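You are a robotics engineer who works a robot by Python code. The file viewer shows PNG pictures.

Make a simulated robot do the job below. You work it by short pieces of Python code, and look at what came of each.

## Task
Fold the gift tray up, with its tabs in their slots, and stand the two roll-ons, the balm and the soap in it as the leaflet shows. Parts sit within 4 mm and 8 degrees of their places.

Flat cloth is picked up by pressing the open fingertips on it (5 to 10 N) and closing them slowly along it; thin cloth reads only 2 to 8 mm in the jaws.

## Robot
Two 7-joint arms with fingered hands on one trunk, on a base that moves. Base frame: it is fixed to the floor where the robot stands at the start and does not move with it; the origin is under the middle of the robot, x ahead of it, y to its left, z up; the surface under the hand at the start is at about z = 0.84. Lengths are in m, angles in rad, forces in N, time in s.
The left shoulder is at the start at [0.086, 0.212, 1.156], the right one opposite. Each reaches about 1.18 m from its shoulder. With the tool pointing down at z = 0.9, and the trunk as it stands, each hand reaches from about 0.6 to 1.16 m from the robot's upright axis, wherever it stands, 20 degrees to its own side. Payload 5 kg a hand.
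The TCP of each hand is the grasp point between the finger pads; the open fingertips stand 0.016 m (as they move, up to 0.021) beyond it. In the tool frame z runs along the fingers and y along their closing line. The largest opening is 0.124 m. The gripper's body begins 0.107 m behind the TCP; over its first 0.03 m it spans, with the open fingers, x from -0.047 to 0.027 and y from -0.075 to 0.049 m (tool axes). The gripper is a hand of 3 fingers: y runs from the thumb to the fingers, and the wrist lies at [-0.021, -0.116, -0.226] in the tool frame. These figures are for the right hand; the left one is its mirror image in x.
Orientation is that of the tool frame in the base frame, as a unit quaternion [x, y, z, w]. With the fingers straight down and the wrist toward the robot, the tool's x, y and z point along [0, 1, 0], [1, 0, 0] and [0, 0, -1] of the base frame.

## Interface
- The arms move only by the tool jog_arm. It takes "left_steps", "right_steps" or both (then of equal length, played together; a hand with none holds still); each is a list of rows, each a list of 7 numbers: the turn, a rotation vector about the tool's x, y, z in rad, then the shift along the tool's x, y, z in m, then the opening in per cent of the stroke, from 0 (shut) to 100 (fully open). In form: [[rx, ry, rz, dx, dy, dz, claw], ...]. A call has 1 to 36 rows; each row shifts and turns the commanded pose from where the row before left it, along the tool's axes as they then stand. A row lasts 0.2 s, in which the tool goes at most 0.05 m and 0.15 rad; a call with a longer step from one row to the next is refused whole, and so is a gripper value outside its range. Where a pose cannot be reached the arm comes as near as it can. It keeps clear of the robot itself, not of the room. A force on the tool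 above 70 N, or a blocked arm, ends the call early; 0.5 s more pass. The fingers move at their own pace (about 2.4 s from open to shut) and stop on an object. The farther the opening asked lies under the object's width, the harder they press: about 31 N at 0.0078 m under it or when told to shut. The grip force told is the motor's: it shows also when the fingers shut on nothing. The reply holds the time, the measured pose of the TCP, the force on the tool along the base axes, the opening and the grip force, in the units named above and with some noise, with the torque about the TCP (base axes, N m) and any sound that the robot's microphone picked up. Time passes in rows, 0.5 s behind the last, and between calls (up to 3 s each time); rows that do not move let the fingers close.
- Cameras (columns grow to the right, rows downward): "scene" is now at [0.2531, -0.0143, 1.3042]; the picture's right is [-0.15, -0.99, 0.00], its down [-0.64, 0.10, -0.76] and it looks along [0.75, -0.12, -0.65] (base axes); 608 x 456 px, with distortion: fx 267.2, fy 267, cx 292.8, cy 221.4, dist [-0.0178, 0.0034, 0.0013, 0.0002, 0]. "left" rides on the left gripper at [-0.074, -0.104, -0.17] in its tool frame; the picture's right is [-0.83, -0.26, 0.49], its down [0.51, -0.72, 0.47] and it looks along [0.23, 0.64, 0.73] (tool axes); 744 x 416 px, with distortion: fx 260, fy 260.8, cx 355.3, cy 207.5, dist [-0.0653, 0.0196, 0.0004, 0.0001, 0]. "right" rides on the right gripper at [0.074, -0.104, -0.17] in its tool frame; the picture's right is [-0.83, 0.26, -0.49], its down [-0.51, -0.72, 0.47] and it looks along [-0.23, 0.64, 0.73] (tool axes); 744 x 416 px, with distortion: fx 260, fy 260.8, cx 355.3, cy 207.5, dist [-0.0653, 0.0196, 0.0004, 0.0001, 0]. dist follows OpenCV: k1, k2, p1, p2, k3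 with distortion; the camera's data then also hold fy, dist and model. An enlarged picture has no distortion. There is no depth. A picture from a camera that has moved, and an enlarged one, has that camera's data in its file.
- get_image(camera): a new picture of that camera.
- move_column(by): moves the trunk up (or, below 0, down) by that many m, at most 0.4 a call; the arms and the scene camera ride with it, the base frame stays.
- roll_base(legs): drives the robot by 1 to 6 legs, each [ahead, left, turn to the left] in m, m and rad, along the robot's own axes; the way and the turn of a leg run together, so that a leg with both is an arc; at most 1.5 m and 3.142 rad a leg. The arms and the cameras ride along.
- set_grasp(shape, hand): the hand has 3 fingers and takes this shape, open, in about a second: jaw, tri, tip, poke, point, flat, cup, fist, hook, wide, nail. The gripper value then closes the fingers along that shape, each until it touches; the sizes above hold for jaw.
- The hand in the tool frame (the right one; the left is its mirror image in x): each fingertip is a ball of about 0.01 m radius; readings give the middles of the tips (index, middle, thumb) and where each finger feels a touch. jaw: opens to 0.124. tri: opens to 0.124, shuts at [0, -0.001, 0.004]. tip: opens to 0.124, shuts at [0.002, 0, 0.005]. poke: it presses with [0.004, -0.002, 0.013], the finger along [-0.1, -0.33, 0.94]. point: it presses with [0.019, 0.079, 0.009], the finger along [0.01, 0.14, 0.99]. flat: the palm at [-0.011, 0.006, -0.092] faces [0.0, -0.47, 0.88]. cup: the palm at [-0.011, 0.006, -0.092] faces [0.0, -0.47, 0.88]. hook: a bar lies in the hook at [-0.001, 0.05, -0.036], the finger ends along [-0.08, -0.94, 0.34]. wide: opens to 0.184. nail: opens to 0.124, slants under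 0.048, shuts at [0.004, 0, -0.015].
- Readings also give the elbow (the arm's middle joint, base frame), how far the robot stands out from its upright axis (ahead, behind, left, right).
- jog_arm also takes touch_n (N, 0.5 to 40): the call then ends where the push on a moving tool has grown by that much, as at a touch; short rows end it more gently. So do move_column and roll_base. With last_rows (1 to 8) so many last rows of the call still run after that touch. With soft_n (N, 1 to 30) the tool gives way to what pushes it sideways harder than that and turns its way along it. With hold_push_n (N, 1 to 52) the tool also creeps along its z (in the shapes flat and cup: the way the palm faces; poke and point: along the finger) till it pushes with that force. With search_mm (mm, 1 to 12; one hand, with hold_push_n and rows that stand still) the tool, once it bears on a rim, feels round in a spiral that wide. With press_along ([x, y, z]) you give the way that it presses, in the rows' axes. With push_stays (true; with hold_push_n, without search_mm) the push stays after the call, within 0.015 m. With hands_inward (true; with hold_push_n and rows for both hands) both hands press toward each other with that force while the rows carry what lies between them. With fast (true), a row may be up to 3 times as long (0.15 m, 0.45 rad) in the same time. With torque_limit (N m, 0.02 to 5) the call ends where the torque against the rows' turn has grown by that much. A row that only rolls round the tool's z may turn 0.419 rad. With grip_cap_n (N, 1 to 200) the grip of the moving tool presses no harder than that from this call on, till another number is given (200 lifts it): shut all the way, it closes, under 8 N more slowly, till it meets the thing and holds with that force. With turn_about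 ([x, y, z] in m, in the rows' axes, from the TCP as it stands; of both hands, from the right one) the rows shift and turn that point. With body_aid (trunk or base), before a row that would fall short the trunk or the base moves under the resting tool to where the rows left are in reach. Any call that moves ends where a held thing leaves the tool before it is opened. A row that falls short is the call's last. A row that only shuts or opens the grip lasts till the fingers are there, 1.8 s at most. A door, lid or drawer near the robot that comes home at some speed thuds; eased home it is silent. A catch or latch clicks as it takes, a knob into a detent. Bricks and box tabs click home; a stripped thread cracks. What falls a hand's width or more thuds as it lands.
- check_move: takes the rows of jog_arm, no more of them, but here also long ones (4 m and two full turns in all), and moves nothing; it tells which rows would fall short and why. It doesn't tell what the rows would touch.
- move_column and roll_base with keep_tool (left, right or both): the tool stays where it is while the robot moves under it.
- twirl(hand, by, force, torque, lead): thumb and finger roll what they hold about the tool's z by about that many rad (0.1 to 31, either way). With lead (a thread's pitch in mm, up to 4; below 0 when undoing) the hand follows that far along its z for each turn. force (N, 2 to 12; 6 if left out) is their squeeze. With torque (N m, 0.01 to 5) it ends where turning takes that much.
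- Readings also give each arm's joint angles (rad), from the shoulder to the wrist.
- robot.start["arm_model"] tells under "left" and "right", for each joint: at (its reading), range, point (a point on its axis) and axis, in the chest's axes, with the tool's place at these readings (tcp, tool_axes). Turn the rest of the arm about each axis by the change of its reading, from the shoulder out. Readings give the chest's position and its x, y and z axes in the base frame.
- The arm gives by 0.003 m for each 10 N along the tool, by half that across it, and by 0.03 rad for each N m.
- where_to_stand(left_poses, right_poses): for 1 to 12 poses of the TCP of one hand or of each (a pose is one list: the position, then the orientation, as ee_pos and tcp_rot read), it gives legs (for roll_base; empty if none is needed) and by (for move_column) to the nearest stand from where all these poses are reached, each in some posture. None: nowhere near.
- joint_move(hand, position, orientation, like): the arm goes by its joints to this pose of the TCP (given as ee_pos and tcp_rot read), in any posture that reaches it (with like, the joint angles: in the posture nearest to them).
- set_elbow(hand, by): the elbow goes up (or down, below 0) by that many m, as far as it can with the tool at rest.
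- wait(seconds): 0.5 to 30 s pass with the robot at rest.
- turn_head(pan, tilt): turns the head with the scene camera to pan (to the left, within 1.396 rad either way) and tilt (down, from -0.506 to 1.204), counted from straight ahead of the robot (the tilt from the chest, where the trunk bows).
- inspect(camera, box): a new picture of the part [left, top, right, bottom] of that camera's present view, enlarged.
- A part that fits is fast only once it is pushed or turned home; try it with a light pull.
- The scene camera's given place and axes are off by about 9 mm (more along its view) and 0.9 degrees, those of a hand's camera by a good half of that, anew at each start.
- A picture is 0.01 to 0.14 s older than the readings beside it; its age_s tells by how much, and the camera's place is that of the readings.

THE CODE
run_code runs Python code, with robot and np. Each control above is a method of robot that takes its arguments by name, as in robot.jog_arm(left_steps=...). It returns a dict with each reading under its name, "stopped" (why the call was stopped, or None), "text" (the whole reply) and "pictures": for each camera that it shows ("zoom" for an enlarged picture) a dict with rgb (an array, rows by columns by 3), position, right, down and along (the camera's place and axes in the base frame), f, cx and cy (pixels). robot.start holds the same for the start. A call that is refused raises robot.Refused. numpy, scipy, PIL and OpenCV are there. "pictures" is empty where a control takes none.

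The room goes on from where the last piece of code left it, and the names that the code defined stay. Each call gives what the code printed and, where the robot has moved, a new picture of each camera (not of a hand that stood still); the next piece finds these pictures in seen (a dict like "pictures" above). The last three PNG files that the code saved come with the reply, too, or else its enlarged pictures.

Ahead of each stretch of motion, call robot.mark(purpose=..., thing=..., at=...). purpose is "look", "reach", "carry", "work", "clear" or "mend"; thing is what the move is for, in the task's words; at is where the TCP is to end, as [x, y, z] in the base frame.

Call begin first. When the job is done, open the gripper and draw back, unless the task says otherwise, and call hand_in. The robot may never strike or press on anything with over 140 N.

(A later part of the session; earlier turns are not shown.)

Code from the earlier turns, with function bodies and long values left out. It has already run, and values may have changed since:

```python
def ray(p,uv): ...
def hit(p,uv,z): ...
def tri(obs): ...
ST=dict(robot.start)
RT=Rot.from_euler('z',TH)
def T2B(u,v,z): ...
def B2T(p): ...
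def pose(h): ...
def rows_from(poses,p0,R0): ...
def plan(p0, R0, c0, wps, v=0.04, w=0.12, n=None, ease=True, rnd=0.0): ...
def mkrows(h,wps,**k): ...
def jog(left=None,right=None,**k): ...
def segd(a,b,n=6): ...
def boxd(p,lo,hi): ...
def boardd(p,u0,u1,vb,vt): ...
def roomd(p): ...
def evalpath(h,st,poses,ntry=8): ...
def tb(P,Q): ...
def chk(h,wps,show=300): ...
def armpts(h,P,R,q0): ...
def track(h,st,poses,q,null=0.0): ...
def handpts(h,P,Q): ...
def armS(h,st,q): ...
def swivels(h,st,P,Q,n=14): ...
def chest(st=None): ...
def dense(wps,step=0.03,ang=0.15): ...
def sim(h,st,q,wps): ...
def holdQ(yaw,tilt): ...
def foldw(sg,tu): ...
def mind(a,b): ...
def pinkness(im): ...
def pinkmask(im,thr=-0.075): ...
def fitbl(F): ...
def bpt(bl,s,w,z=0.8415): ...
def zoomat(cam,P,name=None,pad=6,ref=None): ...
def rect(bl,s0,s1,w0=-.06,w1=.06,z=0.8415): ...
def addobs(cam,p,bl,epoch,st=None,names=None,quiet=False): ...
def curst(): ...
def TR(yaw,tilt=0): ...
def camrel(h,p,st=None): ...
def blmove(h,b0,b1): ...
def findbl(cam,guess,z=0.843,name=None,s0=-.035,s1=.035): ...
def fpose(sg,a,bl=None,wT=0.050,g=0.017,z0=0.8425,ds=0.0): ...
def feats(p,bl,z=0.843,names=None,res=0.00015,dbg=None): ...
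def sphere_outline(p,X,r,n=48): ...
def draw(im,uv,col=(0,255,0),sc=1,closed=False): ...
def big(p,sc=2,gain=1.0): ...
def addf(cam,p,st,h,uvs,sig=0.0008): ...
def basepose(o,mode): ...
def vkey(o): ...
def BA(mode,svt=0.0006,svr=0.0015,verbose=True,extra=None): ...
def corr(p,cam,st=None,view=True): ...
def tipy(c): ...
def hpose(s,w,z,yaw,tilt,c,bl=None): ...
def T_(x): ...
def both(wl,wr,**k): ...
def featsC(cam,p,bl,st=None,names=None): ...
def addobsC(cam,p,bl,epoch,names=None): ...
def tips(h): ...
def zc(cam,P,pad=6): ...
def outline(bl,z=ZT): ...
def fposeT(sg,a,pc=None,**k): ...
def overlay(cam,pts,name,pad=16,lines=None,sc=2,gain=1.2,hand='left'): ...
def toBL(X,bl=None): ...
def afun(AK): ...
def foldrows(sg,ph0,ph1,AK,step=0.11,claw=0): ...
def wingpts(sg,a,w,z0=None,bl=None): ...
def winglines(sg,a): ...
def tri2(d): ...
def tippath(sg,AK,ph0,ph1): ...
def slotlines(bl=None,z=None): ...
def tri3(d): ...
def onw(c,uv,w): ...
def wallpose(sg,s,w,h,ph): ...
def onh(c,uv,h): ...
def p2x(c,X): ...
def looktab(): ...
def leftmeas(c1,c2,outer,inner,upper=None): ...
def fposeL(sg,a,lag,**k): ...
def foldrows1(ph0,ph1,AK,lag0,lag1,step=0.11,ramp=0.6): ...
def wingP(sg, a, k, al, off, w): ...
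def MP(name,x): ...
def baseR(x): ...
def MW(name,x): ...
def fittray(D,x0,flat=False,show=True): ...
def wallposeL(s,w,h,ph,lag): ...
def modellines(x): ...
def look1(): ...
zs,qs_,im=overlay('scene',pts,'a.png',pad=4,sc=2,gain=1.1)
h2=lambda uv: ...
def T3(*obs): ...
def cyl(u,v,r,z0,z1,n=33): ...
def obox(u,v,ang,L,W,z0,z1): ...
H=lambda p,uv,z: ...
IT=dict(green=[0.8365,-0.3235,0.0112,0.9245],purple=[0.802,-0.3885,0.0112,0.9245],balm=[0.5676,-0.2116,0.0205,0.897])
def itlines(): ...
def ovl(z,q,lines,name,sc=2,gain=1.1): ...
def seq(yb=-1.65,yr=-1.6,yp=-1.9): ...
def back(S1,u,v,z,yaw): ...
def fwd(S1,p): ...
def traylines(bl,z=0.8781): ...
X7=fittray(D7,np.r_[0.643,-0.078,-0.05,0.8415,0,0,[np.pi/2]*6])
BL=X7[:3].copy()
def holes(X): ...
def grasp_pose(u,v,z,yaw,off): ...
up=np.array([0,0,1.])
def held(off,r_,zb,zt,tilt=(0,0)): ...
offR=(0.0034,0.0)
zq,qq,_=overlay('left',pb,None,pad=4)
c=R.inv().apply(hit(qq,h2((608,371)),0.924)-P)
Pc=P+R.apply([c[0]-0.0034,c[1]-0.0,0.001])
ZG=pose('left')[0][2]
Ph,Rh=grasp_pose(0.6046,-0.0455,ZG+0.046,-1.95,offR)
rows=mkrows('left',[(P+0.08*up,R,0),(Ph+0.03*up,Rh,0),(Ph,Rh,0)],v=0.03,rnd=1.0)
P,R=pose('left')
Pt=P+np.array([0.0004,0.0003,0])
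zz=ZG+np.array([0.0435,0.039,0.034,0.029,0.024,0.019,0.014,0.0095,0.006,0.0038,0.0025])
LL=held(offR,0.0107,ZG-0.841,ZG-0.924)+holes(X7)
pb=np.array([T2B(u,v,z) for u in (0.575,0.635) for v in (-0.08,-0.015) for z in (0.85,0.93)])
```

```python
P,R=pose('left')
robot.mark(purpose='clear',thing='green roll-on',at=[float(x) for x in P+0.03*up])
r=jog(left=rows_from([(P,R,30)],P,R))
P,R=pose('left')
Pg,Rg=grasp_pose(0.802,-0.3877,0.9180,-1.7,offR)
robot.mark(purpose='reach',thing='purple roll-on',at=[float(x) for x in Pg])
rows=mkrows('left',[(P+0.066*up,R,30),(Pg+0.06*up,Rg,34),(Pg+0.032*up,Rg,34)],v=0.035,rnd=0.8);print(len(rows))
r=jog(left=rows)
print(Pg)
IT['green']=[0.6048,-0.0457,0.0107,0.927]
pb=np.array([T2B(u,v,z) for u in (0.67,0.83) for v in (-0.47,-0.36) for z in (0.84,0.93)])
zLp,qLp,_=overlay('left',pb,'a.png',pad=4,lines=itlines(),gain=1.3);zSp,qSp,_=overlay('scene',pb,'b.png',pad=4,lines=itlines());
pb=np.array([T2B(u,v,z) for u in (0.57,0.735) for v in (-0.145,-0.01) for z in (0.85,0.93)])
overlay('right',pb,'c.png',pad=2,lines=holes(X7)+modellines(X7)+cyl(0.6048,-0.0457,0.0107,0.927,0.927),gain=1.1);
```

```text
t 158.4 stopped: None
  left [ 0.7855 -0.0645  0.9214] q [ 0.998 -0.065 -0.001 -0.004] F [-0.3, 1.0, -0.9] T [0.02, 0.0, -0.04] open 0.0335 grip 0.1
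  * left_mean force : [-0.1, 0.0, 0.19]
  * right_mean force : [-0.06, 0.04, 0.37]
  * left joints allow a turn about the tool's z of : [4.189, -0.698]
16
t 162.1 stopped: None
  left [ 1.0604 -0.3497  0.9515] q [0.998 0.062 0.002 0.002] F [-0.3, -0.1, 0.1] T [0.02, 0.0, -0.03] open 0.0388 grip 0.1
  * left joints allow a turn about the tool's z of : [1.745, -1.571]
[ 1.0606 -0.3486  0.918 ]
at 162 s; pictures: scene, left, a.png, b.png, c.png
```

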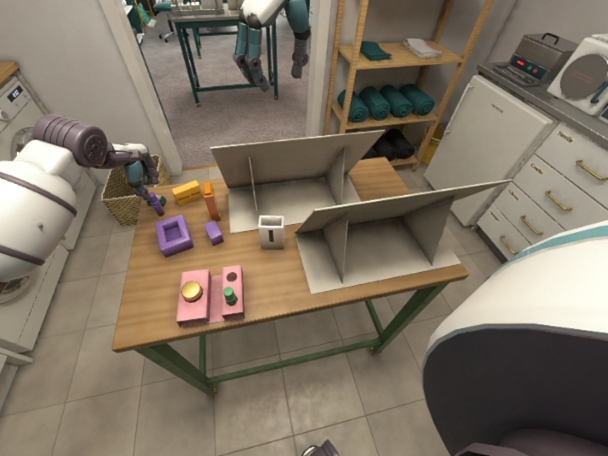

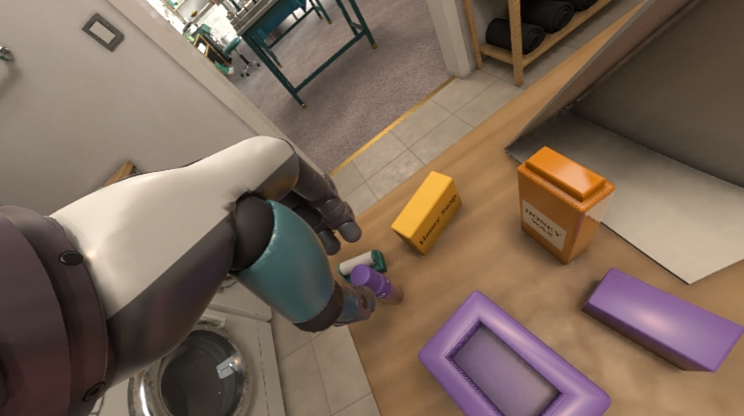

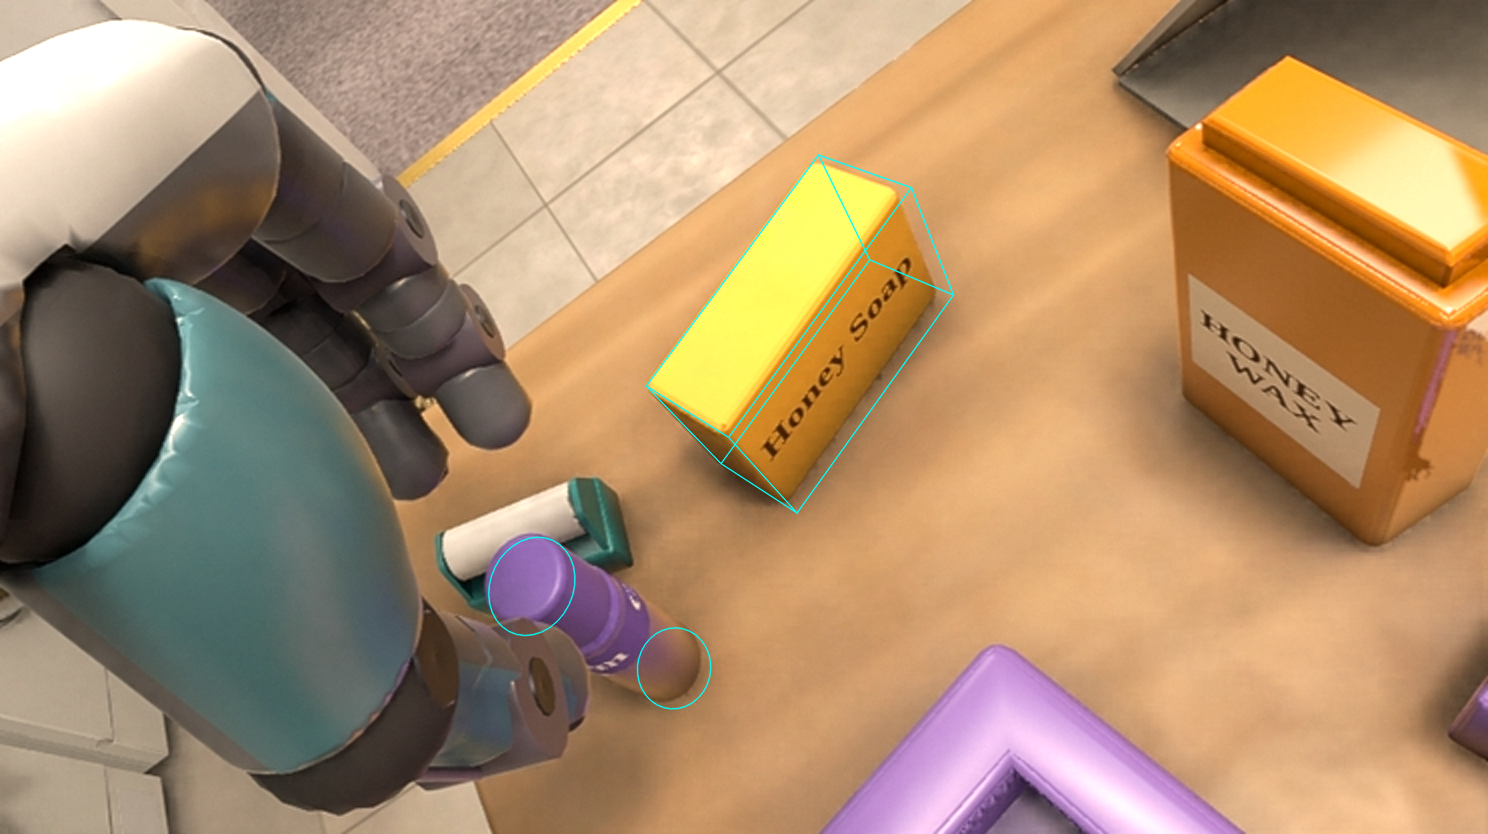

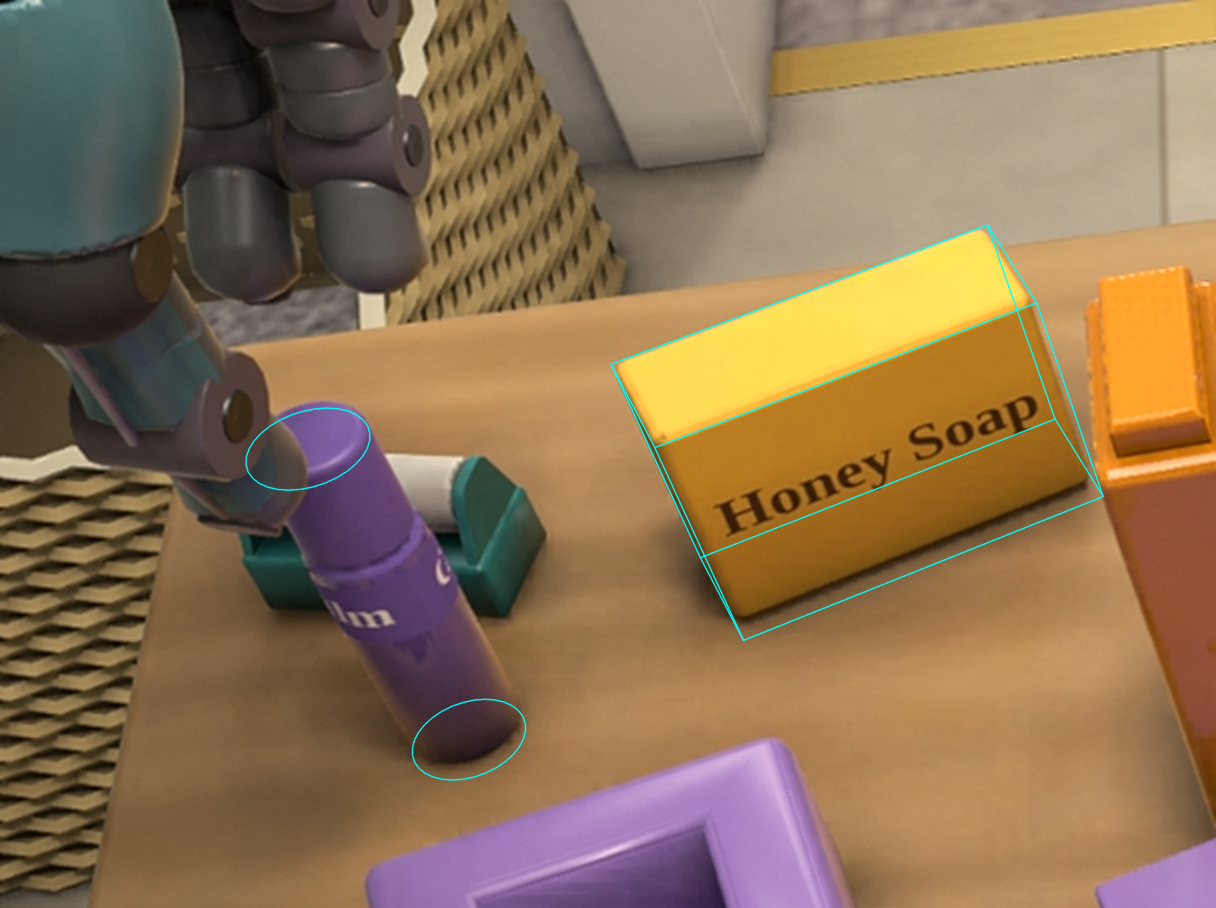

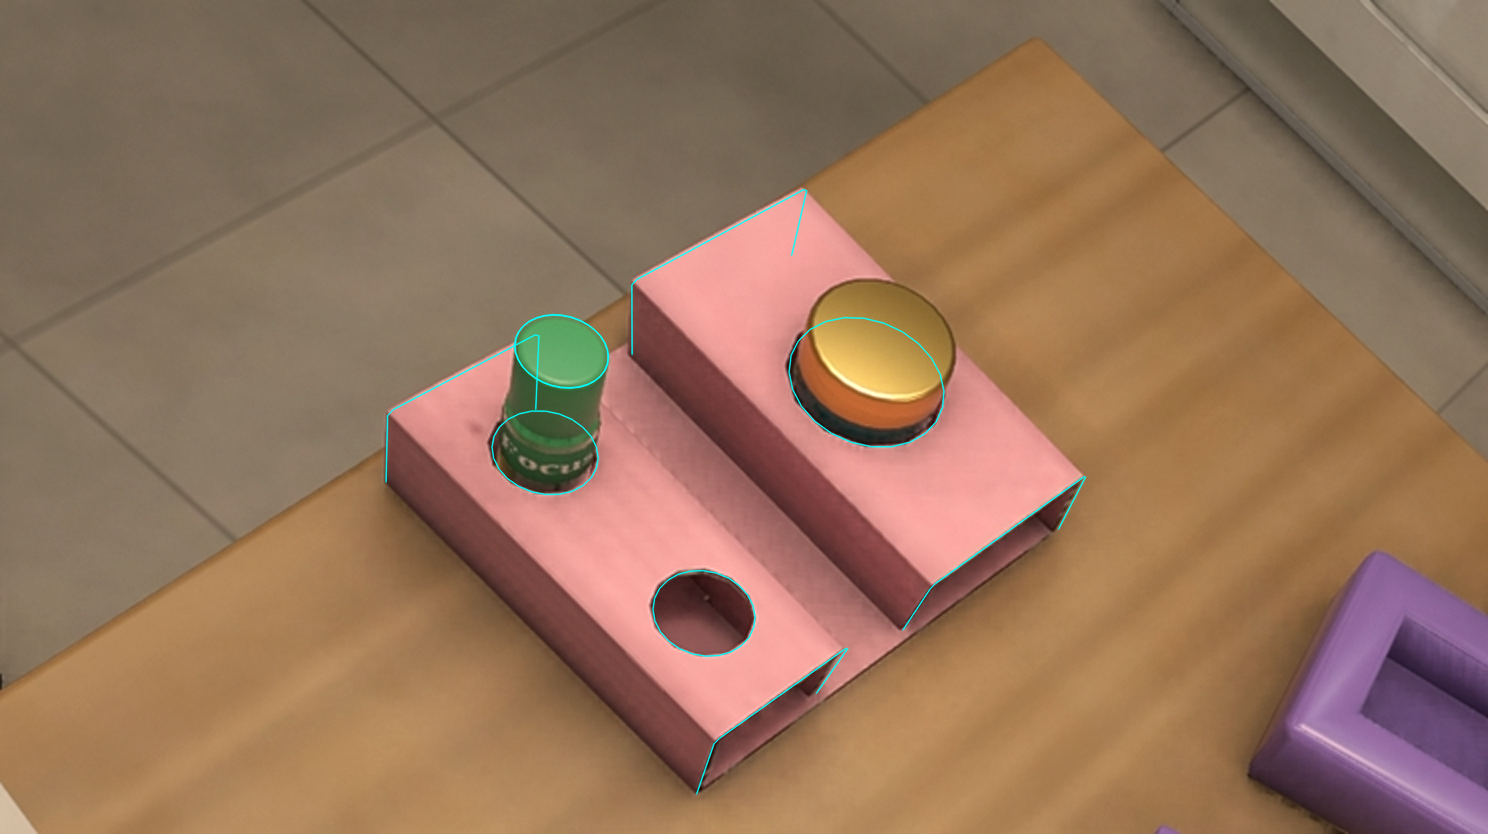

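```python
IT['purple'][:2]=[0.8024,-0.3880]
Pg,Rg=grasp_pose(0.8024,-0.3880,0.9178,-1.7,offR)
robot.mark(purpose='reach',thing='purple roll-on',at=[float(x) for x in Pg])
r=jog(left=mkrows('left',[(Pg+[0.0004,0.0004,0],Rg,32)],v=0.008,n=6),touch_n=2.5)
print(Pg,ST['left_fingertips'])
pb=np.array([T2B(u,v,z) for u in (0.777,0.827) for v in (-0.425,-0.355) for z in (0.84,0.93)])
zq,qq,_=overlay('left',pb,'a.png',pad=4,lines=itlines()+held(offR,0.0107,-0.006,-0.006),gain=1.3);
```

```text
t 163.9 stopped: None
  left [ 1.063  -0.3467  0.9168] q [ 0.998  0.058  0.    -0.001] F [0.4, -0.3, 0.6] T [-0.02, 0.0, 0.02] open 0.0381 grip 0.1
  * left joints allow a turn about the tool's z of : [1.745, -1.745]
[ 1.0611 -0.3488  0.9178] [[-0.0078, 0.0304, 0.0065], [0.0153, 0.0307, 0.0046], [-0.0002, -0.0313, 0.0041]]
at 164 s; pictures: scene, left, a.png
```

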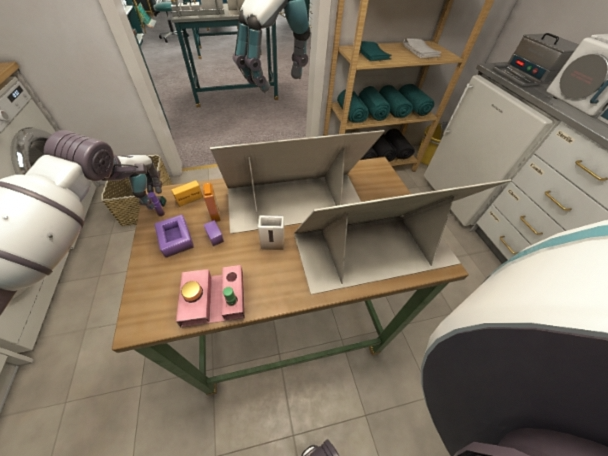

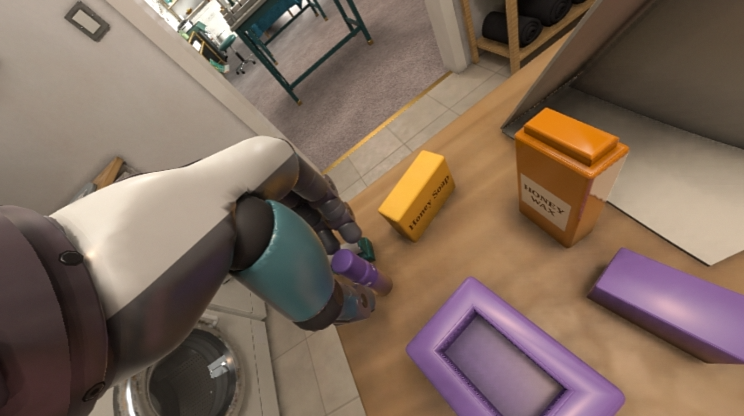

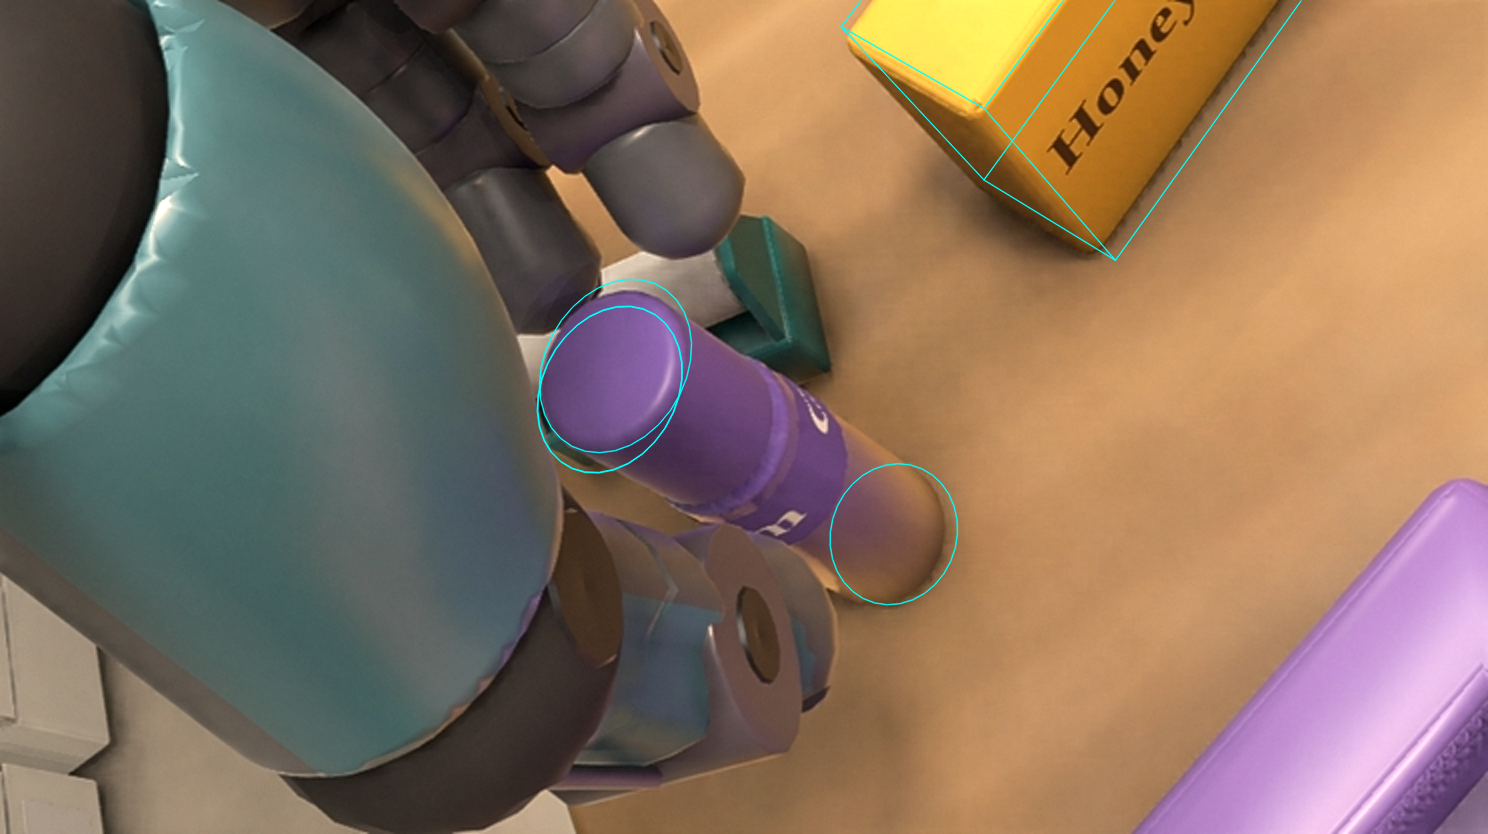

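```python
P,R=pose('left')
c=R.inv().apply(hit(qq,h2((611,372)),0.924)-P);print('cap in tool',c)
Pc=P+R.apply([0,0.0008,0])
r=jog(left=rows_from([(Pc,R,27),(Pc,R,22),(Pc,R,0),(Pc,R,0)],P,R),grip_cap_n=12)
print(ST['left_fingertips'])
P,R=pose('left');ZP=P[2]
if all(t is not None for t in r.get('left_touch',[None])):
    Ph,Rh=grasp_pose(0.6008,-0.1055,ZP+0.046,-2.1,offR)
    robot.mark(purpose='carry',thing='purple roll-on',at=[float(Ph[0]),float(Ph[1]),float(ZP+0.003)])
    rows=mkrows('left',[(P+0.08*up,R,0),(Ph+0.028*up,Rh,0),(Ph,Rh,0)],v=0.03,rnd=1.0);print(len(rows))
    r=jog(left=rows)
    print(ST['left_fingertips'],Ph)
    LL=held(offR,0.0107,ZP-0.841,ZP-0.924)+holes(X7)
    print(B2T(LL[0][:-1].mean(0)),B2T(MW('H1m',X7)))
    pb=np.array([T2B(u,v,z) for u in (0.58,0.62) for v in (-0.13,-0.08) for z in (0.87,0.975)])
    zRa,qRa,_=overlay('right',pb,'a.png',pad=4,lines=LL,gain=1.3);zLa,qLa,_=overlay('left',pb,'b.png',pad=4,lines=LL,gain=1.3);zSa,qSa,_=overlay('scene',pb,'c.png',pad=4,lines=LL);
```

```text
cap in tool [ 0.0019  0.0009 -0.0072]
t 166.7 stopped: None
  left [ 1.0634 -0.3475  0.9171] q [ 0.998  0.058  0.    -0.001] F [-0.2, -0.8, 0.4] T [0.0, -0.05, 0.0] open 0.0142 grip 11.7
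  * left_mean force : [0.05, 0.01, 0.37]
  * left_touch : [[-0.0029, 0.0093, 0.0048], [0.0099, 0.0114, 0.0055], [0.002, -0.0077, 0.0029]]
  * right_mean force : [-0.01, -0.13, -0.1]
  * left joints allow a turn about the tool's z of : [1.745, -1.745]
[[-0.0093, 0.0156, 0.0051], [0.0155, 0.0169, 0.0048], [-0.0002, -0.0157, 0.0029]]
18
t 170.7 stopped: None
  left [ 0.7945 -0.1266  0.9641] q [ 0.991 -0.137 -0.003  0.002] F [-0.8, -0.6, -0.5] T [0.0, -0.05, 0.0] open 0.0122 grip 12.1
  * left_touch : [[-0.0035, 0.0098, 0.0046], [0.01, 0.0108, 0.0049], [-0.0002, -0.0083, 0.0039]]
  * left joints allow a turn about the tool's z of : [3.84, -0.873]
[[-0.0074, 0.015, 0.0054], [0.0163, 0.0164, 0.0044], [-0.0016, -0.0159, 0.0028]] [ 0.796  -0.1236  0.9631]
[ 0.5981 -0.1081  0.888 ] [ 0.6012 -0.1056  0.8778]
at 171 s; pictures: scene, left, a.png, b.png, c.png
```

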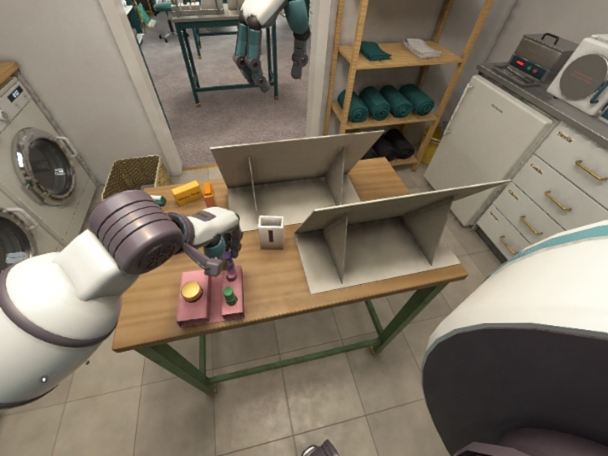

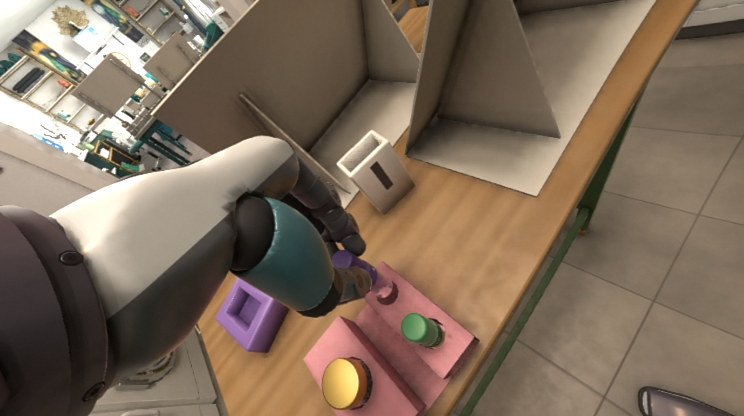

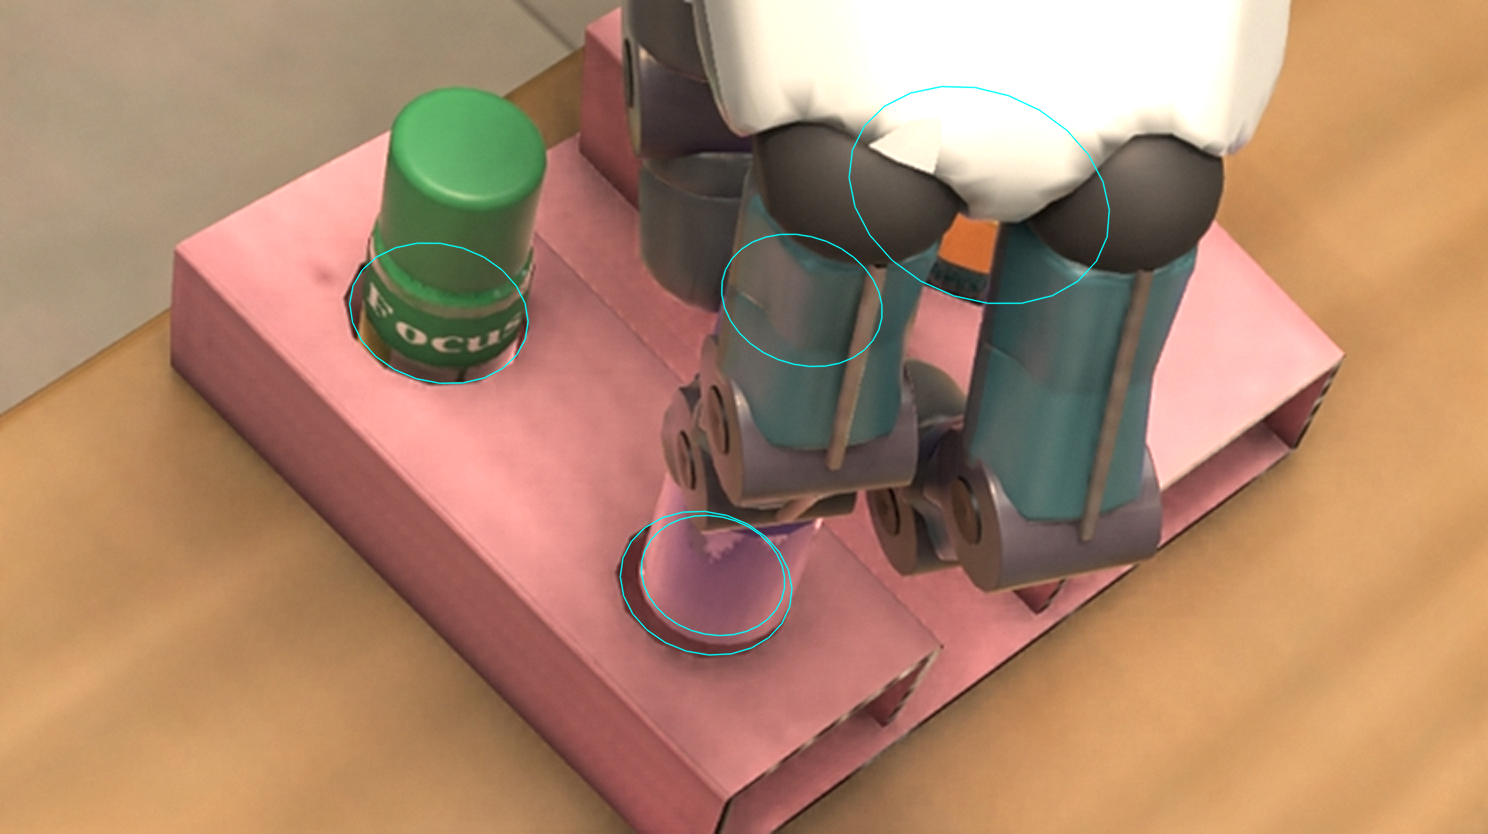

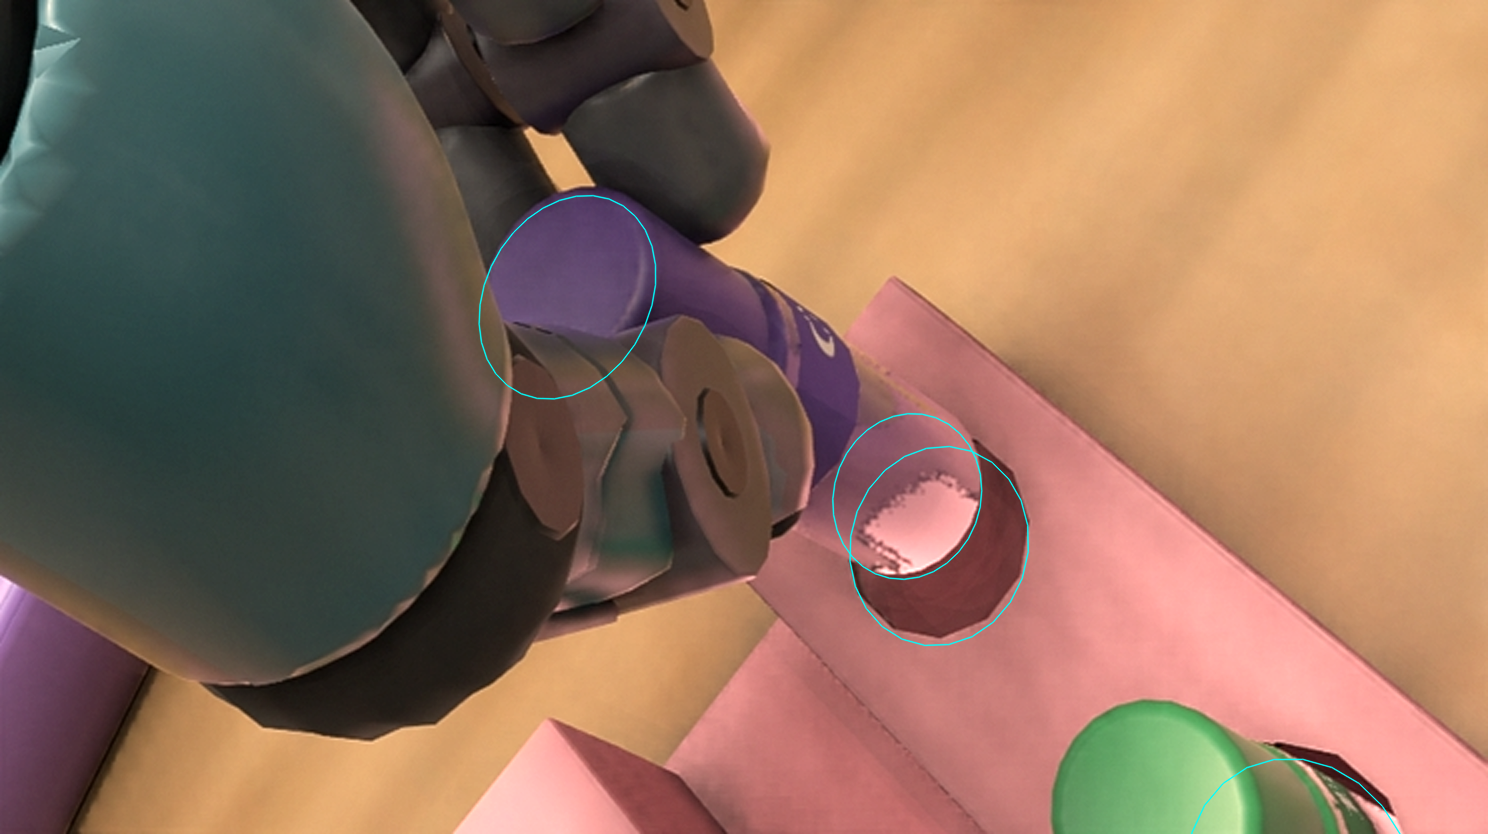

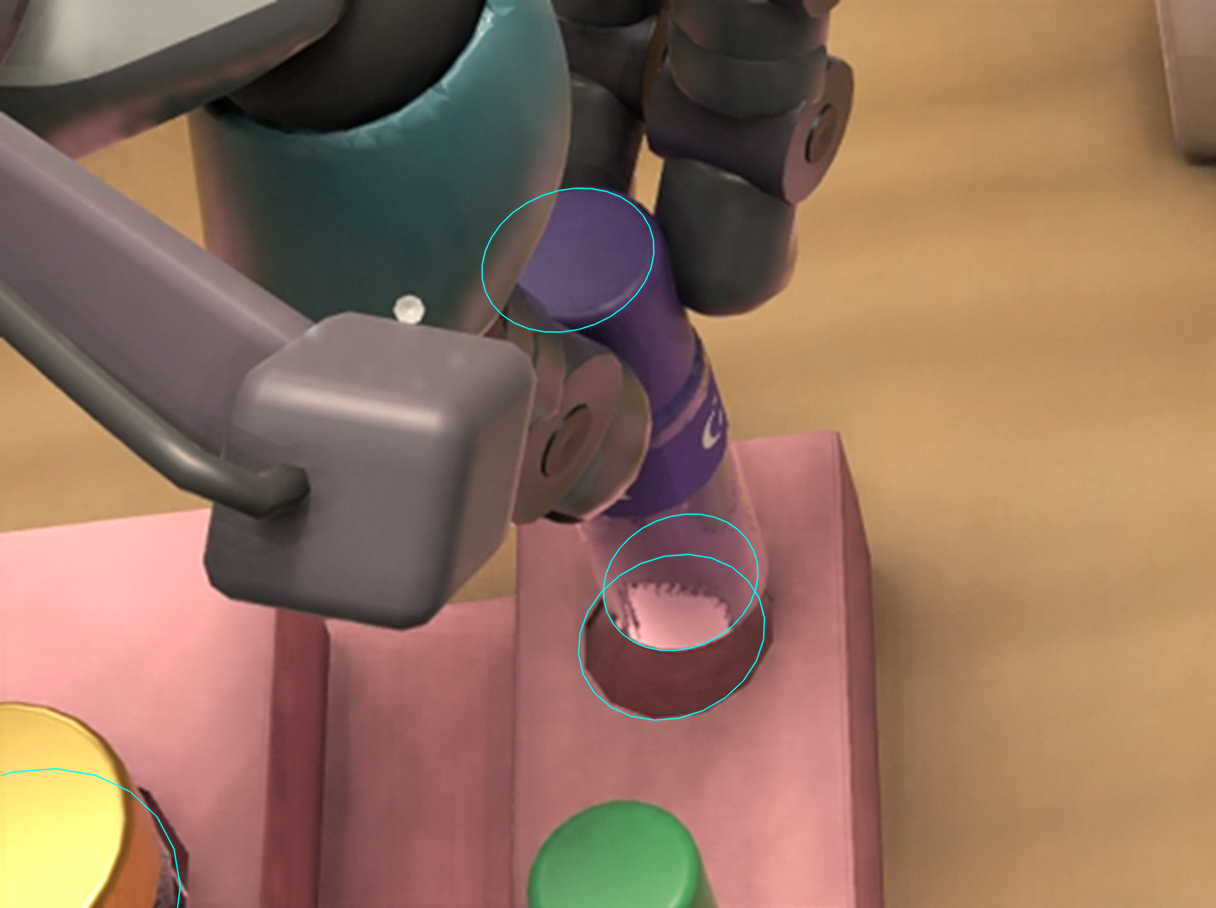

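```python
P,R=pose('left')
Pt=P+RT.apply([0.0027,0.0026,0]);Pt[2]=ZP+0.003
robot.mark(purpose='carry',thing='purple roll-on',at=[float(x) for x in Pt])
zz=ZP+np.array([0.0455,0.043,0.039,0.034,0.029,0.024,0.019,0.014,0.0095,0.006,0.0038,0.0025])
r=jog(left=rows_from([(np.r_[Pt[:2],z_],R,0) for z_ in zz],P,R),touch_n=2.0)
print(ST['left_fingertips'])
LL=held(offR,0.0107,ZP-0.841,ZP-0.924)+holes(X7)
print(B2T(LL[0][:-1].mean(0)),B2T(MW('H1m',X7)))
pb=np.array([T2B(u,v,z) for u in (0.575,0.635) for v in (-0.14,-0.03) for z in (0.85,0.93)])
overlay('scene',pb,'a.png',pad=4,lines=LL,gain=1.3);overlay('left',pb,'b.png',pad=4,lines=LL,gain=1.3);
```

```text
t 174.0 stopped: stopped in row 12 (left hand): the force on the tool changed by as much as was asked; the commanded pose now lies on the row's line, as far along as the tool got
  left [ 0.7954 -0.1228  0.9211] q [ 0.99  -0.138 -0.003  0.002] F [-0.2, -0.1, -0.2] T [-0.01, 0.02, 0.04] open 0.0133 grip 11.6
  * left_touch : [[-0.0023, 0.0099, 0.004], [0.0107, 0.0099, 0.0049], [0.0006, -0.0078, 0.0029]]
  * left joints allow a turn about the tool's z of : [3.84, -1.047]
  * stopped in row 12 (left hand) : the force on the tool changed by as much as was asked; the commanded pose now lies on the row's line, as far along as the tool got
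[[-0.008, 0.0146, 0.004], [0.0163, 0.0164, 0.0044], [-0.0016, -0.0159, 0.0028]]
[ 0.5999 -0.1046  0.845 ] [ 0.6012 -0.1056  0.8778]
at 174 s; pictures: scene, left, a.png, b.png
```

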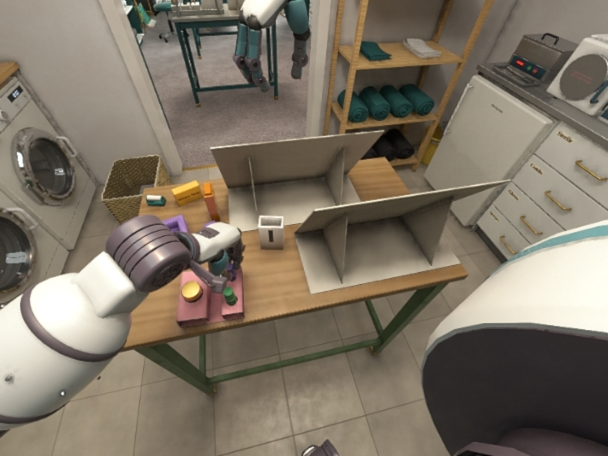

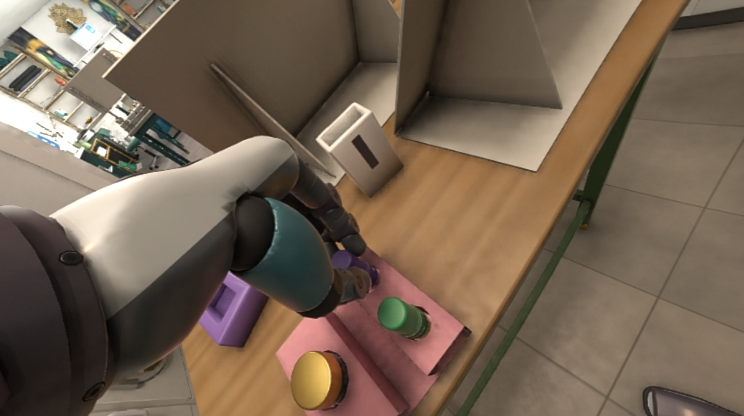

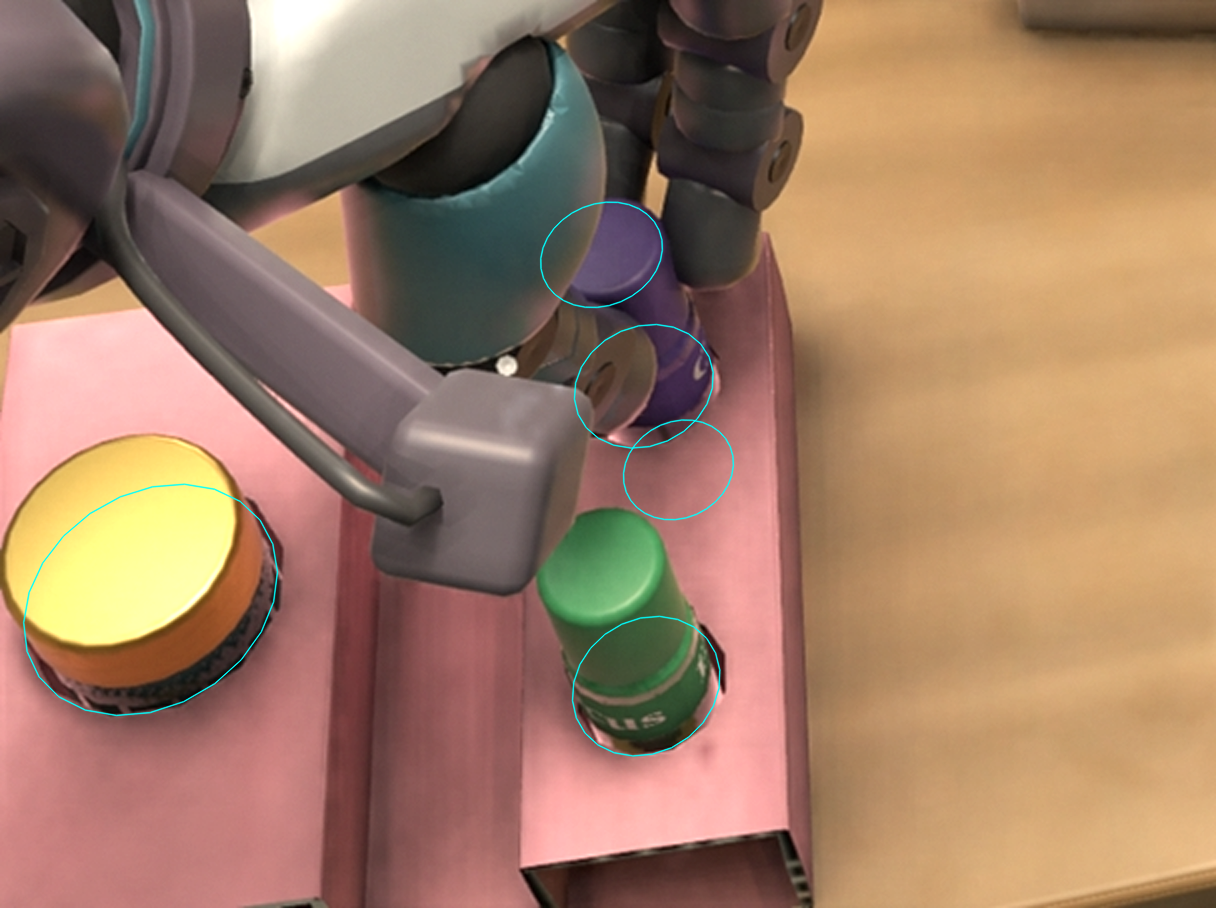

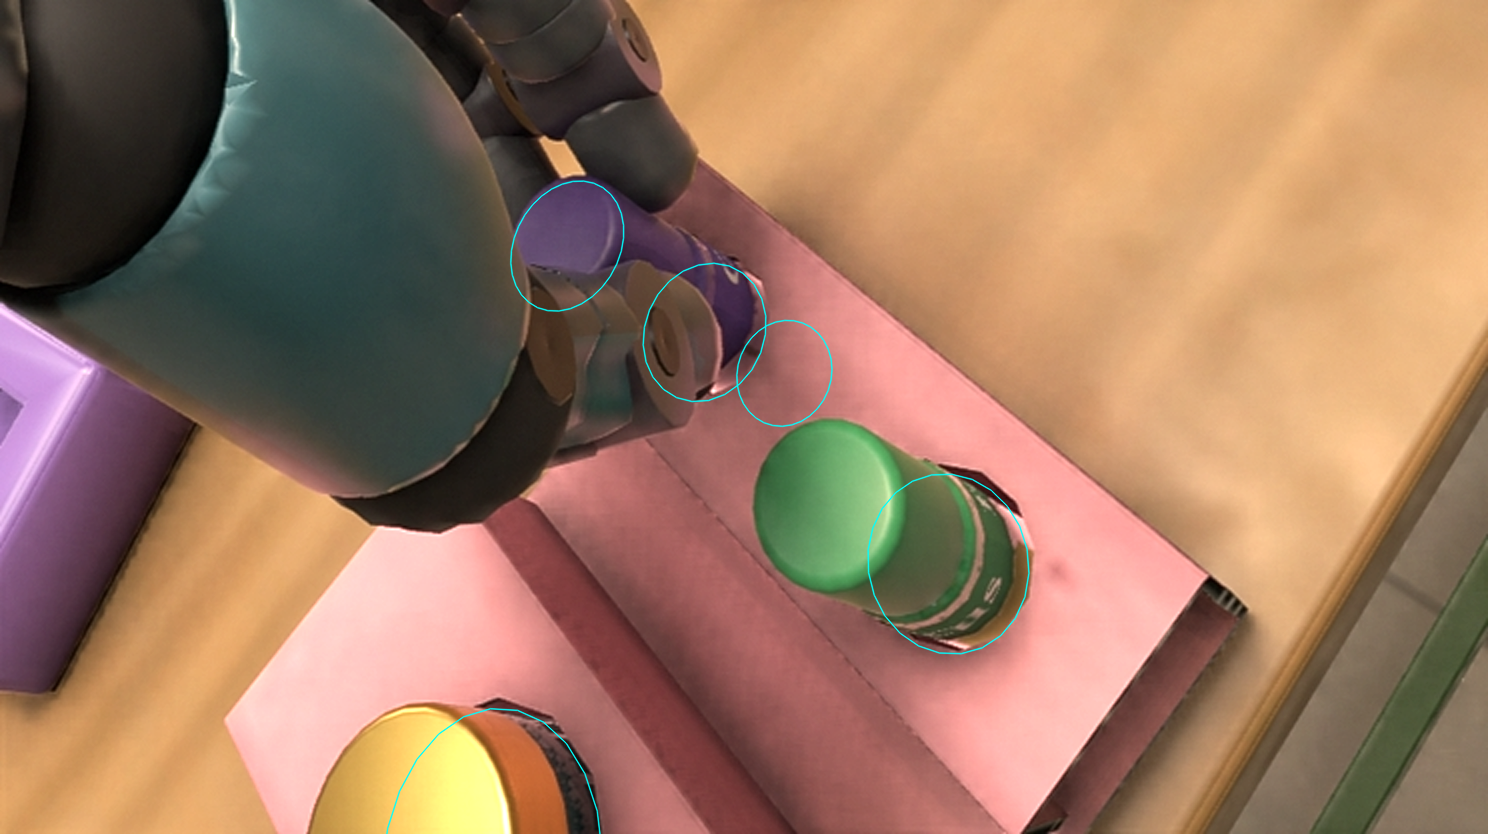

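```python
from scipy.optimize import least_squares
def socorner(x,a,b,top):
    u,v,an,L,W,zt,zb=x
    return T2B(u+np.cos(an)*a*L/2-np.sin(an)*b*W/2,v+np.sin(an)*a*L/2+np.cos(an)*b*W/2,zt if top else zb)
OB=[(qLp,{(-1,-1,1):(818,159),(-1,1,1):(898,190),(1,-1,1):(648,388),(1,1,1):(725,433),(1,1,0):(786,504),(-1,1,0):(937,296)}),
    (qSp,{(1,-1,1):(614,366),(-1,-1,1):(986,228),(-1,1,1):(1034,301),(1,1,1):(658,444),(1,1,0):(741,621),(-1,1,0):(1090,481)}),
    (qs_,{(1,1,1):(710,358),(1,-1,1):(737,316),(-1,-1,1):(957,381),(1,1,0):(685,484)})]
def rs(x):
    o=[]
    for q,D in OB:
        for k,uv in D.items():
            d=ray(q,h2(uv));X=socorner(x,*k)-q['position'];o+=list((X-d*(X@d))*1000)
    return np.array(o)
s=least_squares(rs,[0.7158,-0.4325,0.366,0.08,0.029,0.897,0.84],x_scale=0.001);print(np.round(s.x,4),np.abs(s.fun).max())
SO=[*s.x[:5],0.84,s.x[5]]
ps=corr(robot.get_image(camera='scene')['pictures']['scene'],'scene')
Xc,e=tri([(qs_,h2((1066,62))),(ps,(210.5,148))]);print('board top corner',B2T(Xc),e,'foot',H(qLp,(1114,74),0.84),H(qs_,(1132,637),0.843))
```

```text
[ 0.7167 -0.434   0.3685  0.0785  0.0265  0.8953  0.842 ] 1.590431044688416
board top corner [ 0.5962 -0.3061  1.1072] [0.0004735843390497929, 0.0004735843390499378] foot [ 0.5933 -0.4632  0.84  ] [ 0.5947 -0.4577  0.843 ]
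at 174 s; pictures: none, as the robot has not moved
```

```python
YS=SO[2]-np.pi;offS=(0.003,0.0)
Pg,Rg=grasp_pose(SO[0],SO[1],0.8925,YS,offS)
YP=-np.pi/2+BL[2]
cS=B2T(bpt(BL,-0.001,0));Pp,Rp=grasp_pose(cS[0],cS[1],0.8955,YP,offS)
P,R=pose('left')
W1=[(P+0.07*up,R,34),(T2B(0.735,-0.25,0.995),TR(-2.4),80),(T2B(0.735,-0.415,0.965),TR(YS+0.05),80),(Pg+0.03*up,Rg,80)]
W2=[(Pg+0.06*up,Rg,0),(T2B(0.745,-0.37,0.972),TR(YS+0.25),0),(T2B(0.715,-0.25,0.975),TR(-1.95),0),(T2B(0.645,-0.15,0.972),TR(YP),0),(Pp+0.065*up,Rp,0),(Pp+0.043*up,Rp,0)]
g=np.array([[x,y,z] for x in(-.031,0,.037) for y in np.linspace(-.083,.091,7) for z in np.linspace(-.159,.015,7)])
gs=np.array([[x,y,z] for x in(-.011,.017) for y in np.linspace(-.04,.04,5) for z in np.linspace(-.003,.053,4)])
OBS=dict(cart=([.622,-.378,.84],[.652,-.32,.958]),hous=([.45,-.235,.84],[.522,-.18,.94]),pbase=([.70,-.345,.84],[.80,-.22,.882]),pblock=([.615,-.305,.84],[.68,-.23,.875]),balm=([.67,-.102,.84],[.712,-.06,.90]),purple=([.589,-.117,.84],[.612,-.094,.928]),green=([.594,-.057,.84],[.616,-.035,.928]))
def clr(poses,g):
    o={}
    for p,Q,c in poses:
        X=np.array([B2T(x) for x in p+Q.apply(g)])
        for k,(lo,hi) in OBS.items():o[k]=min(o.get(k,9),boxd(X,np.array(lo),np.array(hi)).min())
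        o['board']=min(o.get('board',9),boardd(X,.17,.597,-.462,-.304).min())
    return {k:round(float(v),3) for k,v in o.items()}
p1=plan(P,R,30,W1,v=0.035,w=0.1,rnd=1.0);print(len(p1),clr(p1[3:]+[(Pg,Rg,0)],g))
p2=plan(Pg,Rg,0,W2,v=0.03,w=0.12,rnd=1.0);print(len(p2),clr(p2,g),clr(p2,gs))
print(chk('left',[(a,b) for a,b,c in W1]+[(Pg,Rg)]+[(a,b) for a,b,c in W2]+[(Pp,Rp)])['text'][:300])
```

```text
16 {'cart': 0.002, 'hous': 0.045, 'pbase': 0.027, 'pblock': 0.093, 'balm': 0.076, 'purple': 0.049, 'green': 0.051, 'board': 0.023}
19 {'cart': 0.0, 'hous': 0.082, 'pbase': 0.028, 'pblock': 0.076, 'balm': 0.023, 'purple': 0.0, 'green': 0.0, 'board': 0.023} {'cart': 0.042, 'hous': 0.11, 'pbase': 0.033, 'pblock': 0.045, 'balm': 0.012, 'purple': 0.014, 'green': 0.014, 'board': 0.077}
every row is in reach
left fingertips at the last pose, as now bent (base frame): [[0.825, -0.103, 0.89], [0.849, -0.099, 0.889], [0.827, -0.071, 0.891]]
at 174 s; pictures: scene
```

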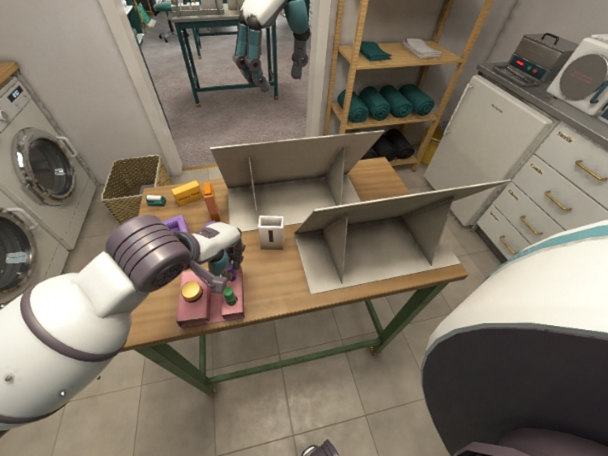

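```python
W1=[(P+0.07*up,R,34),(T2B(0.765,-0.28,0.995),TR(-2.45),80),(T2B(0.745,-0.425,0.965),TR(YS+0.02),80),(Pg+0.03*up,Rg,80)]
W2=[(Pg+0.05*up,Rg,0),(T2B(0.765,-0.38,0.975),TR(YS+0.25),0),(T2B(0.735,-0.25,0.98),TR(-1.95),0),(T2B(0.643,-0.13,0.975),TR(YP),0),(Pp+0.065*up,Rp,0),(Pp+0.043*up,Rp,0)]
p1=plan(P,R,30,W1,v=0.035,w=0.1,rnd=1.0);c1=clr(p1[3:]+[(Pg,Rg,0)],g);print(len(p1),c1)
p2=plan(Pg,Rg,0,W2,v=0.03,w=0.12,rnd=1.0);print(len(p2),clr(p2[:-4],g),clr(p2,gs))
if min(c1.values())>0.018:
    robot.mark(purpose='clear',thing='purple roll-on',at=[float(x) for x in P+0.03*up])
    r=jog(left=rows_from([(P,R,29)],P,R))
    robot.mark(purpose='reach',thing='soap',at=[float(x) for x in Pg])
    r=jog(left=mkrows('left',W1,v=0.035,w=0.1,rnd=1.0))
    print(Pg,ST['left_fingertips'],ST['left_joint angles'])
    IT['purple']=[0.6008,-0.1055,0.0107,0.927]
    pb=np.array([T2B(u,v,z) for u in (0.66,0.78) for v in (-0.47,-0.39) for z in (0.84,0.93)])
    zLs,qLs,_=overlay('left',pb,'a.png',pad=4,lines=itlines(),gain=1.3);zSs,qSs,_=overlay('scene',pb,'b.png',pad=4,lines=itlines());
    pb=np.array([T2B(u,v,z) for u in (0.57,0.735) for v in (-0.145,-0.01) for z in (0.85,0.93)])
    zRt,qRt,_=overlay('right',pb,'c.png',pad=2,lines=holes(X7)+modellines(X7)+cyl(0.6008,-0.1055,0.0107,0.927,0.927),gain=1.1);
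```

```text
17 {'cart': 0.013, 'hous': 0.044, 'pbase': 0.027, 'pblock': 0.1, 'balm': 0.076, 'purple': 0.049, 'green': 0.05, 'board': 0.023}
19 {'cart': 0.016, 'hous': 0.094, 'pbase': 0.028, 'pblock': 0.085, 'balm': 0.06, 'purple': 0.034, 'green': 0.035, 'board': 0.023} {'cart': 0.059, 'hous': 0.111, 'pbase': 0.035, 'pblock': 0.05, 'balm': 0.012, 'purple': 0.014, 'green': 0.014, 'board': 0.077}
at 174 s; pictures: none, as the robot has not moved
```

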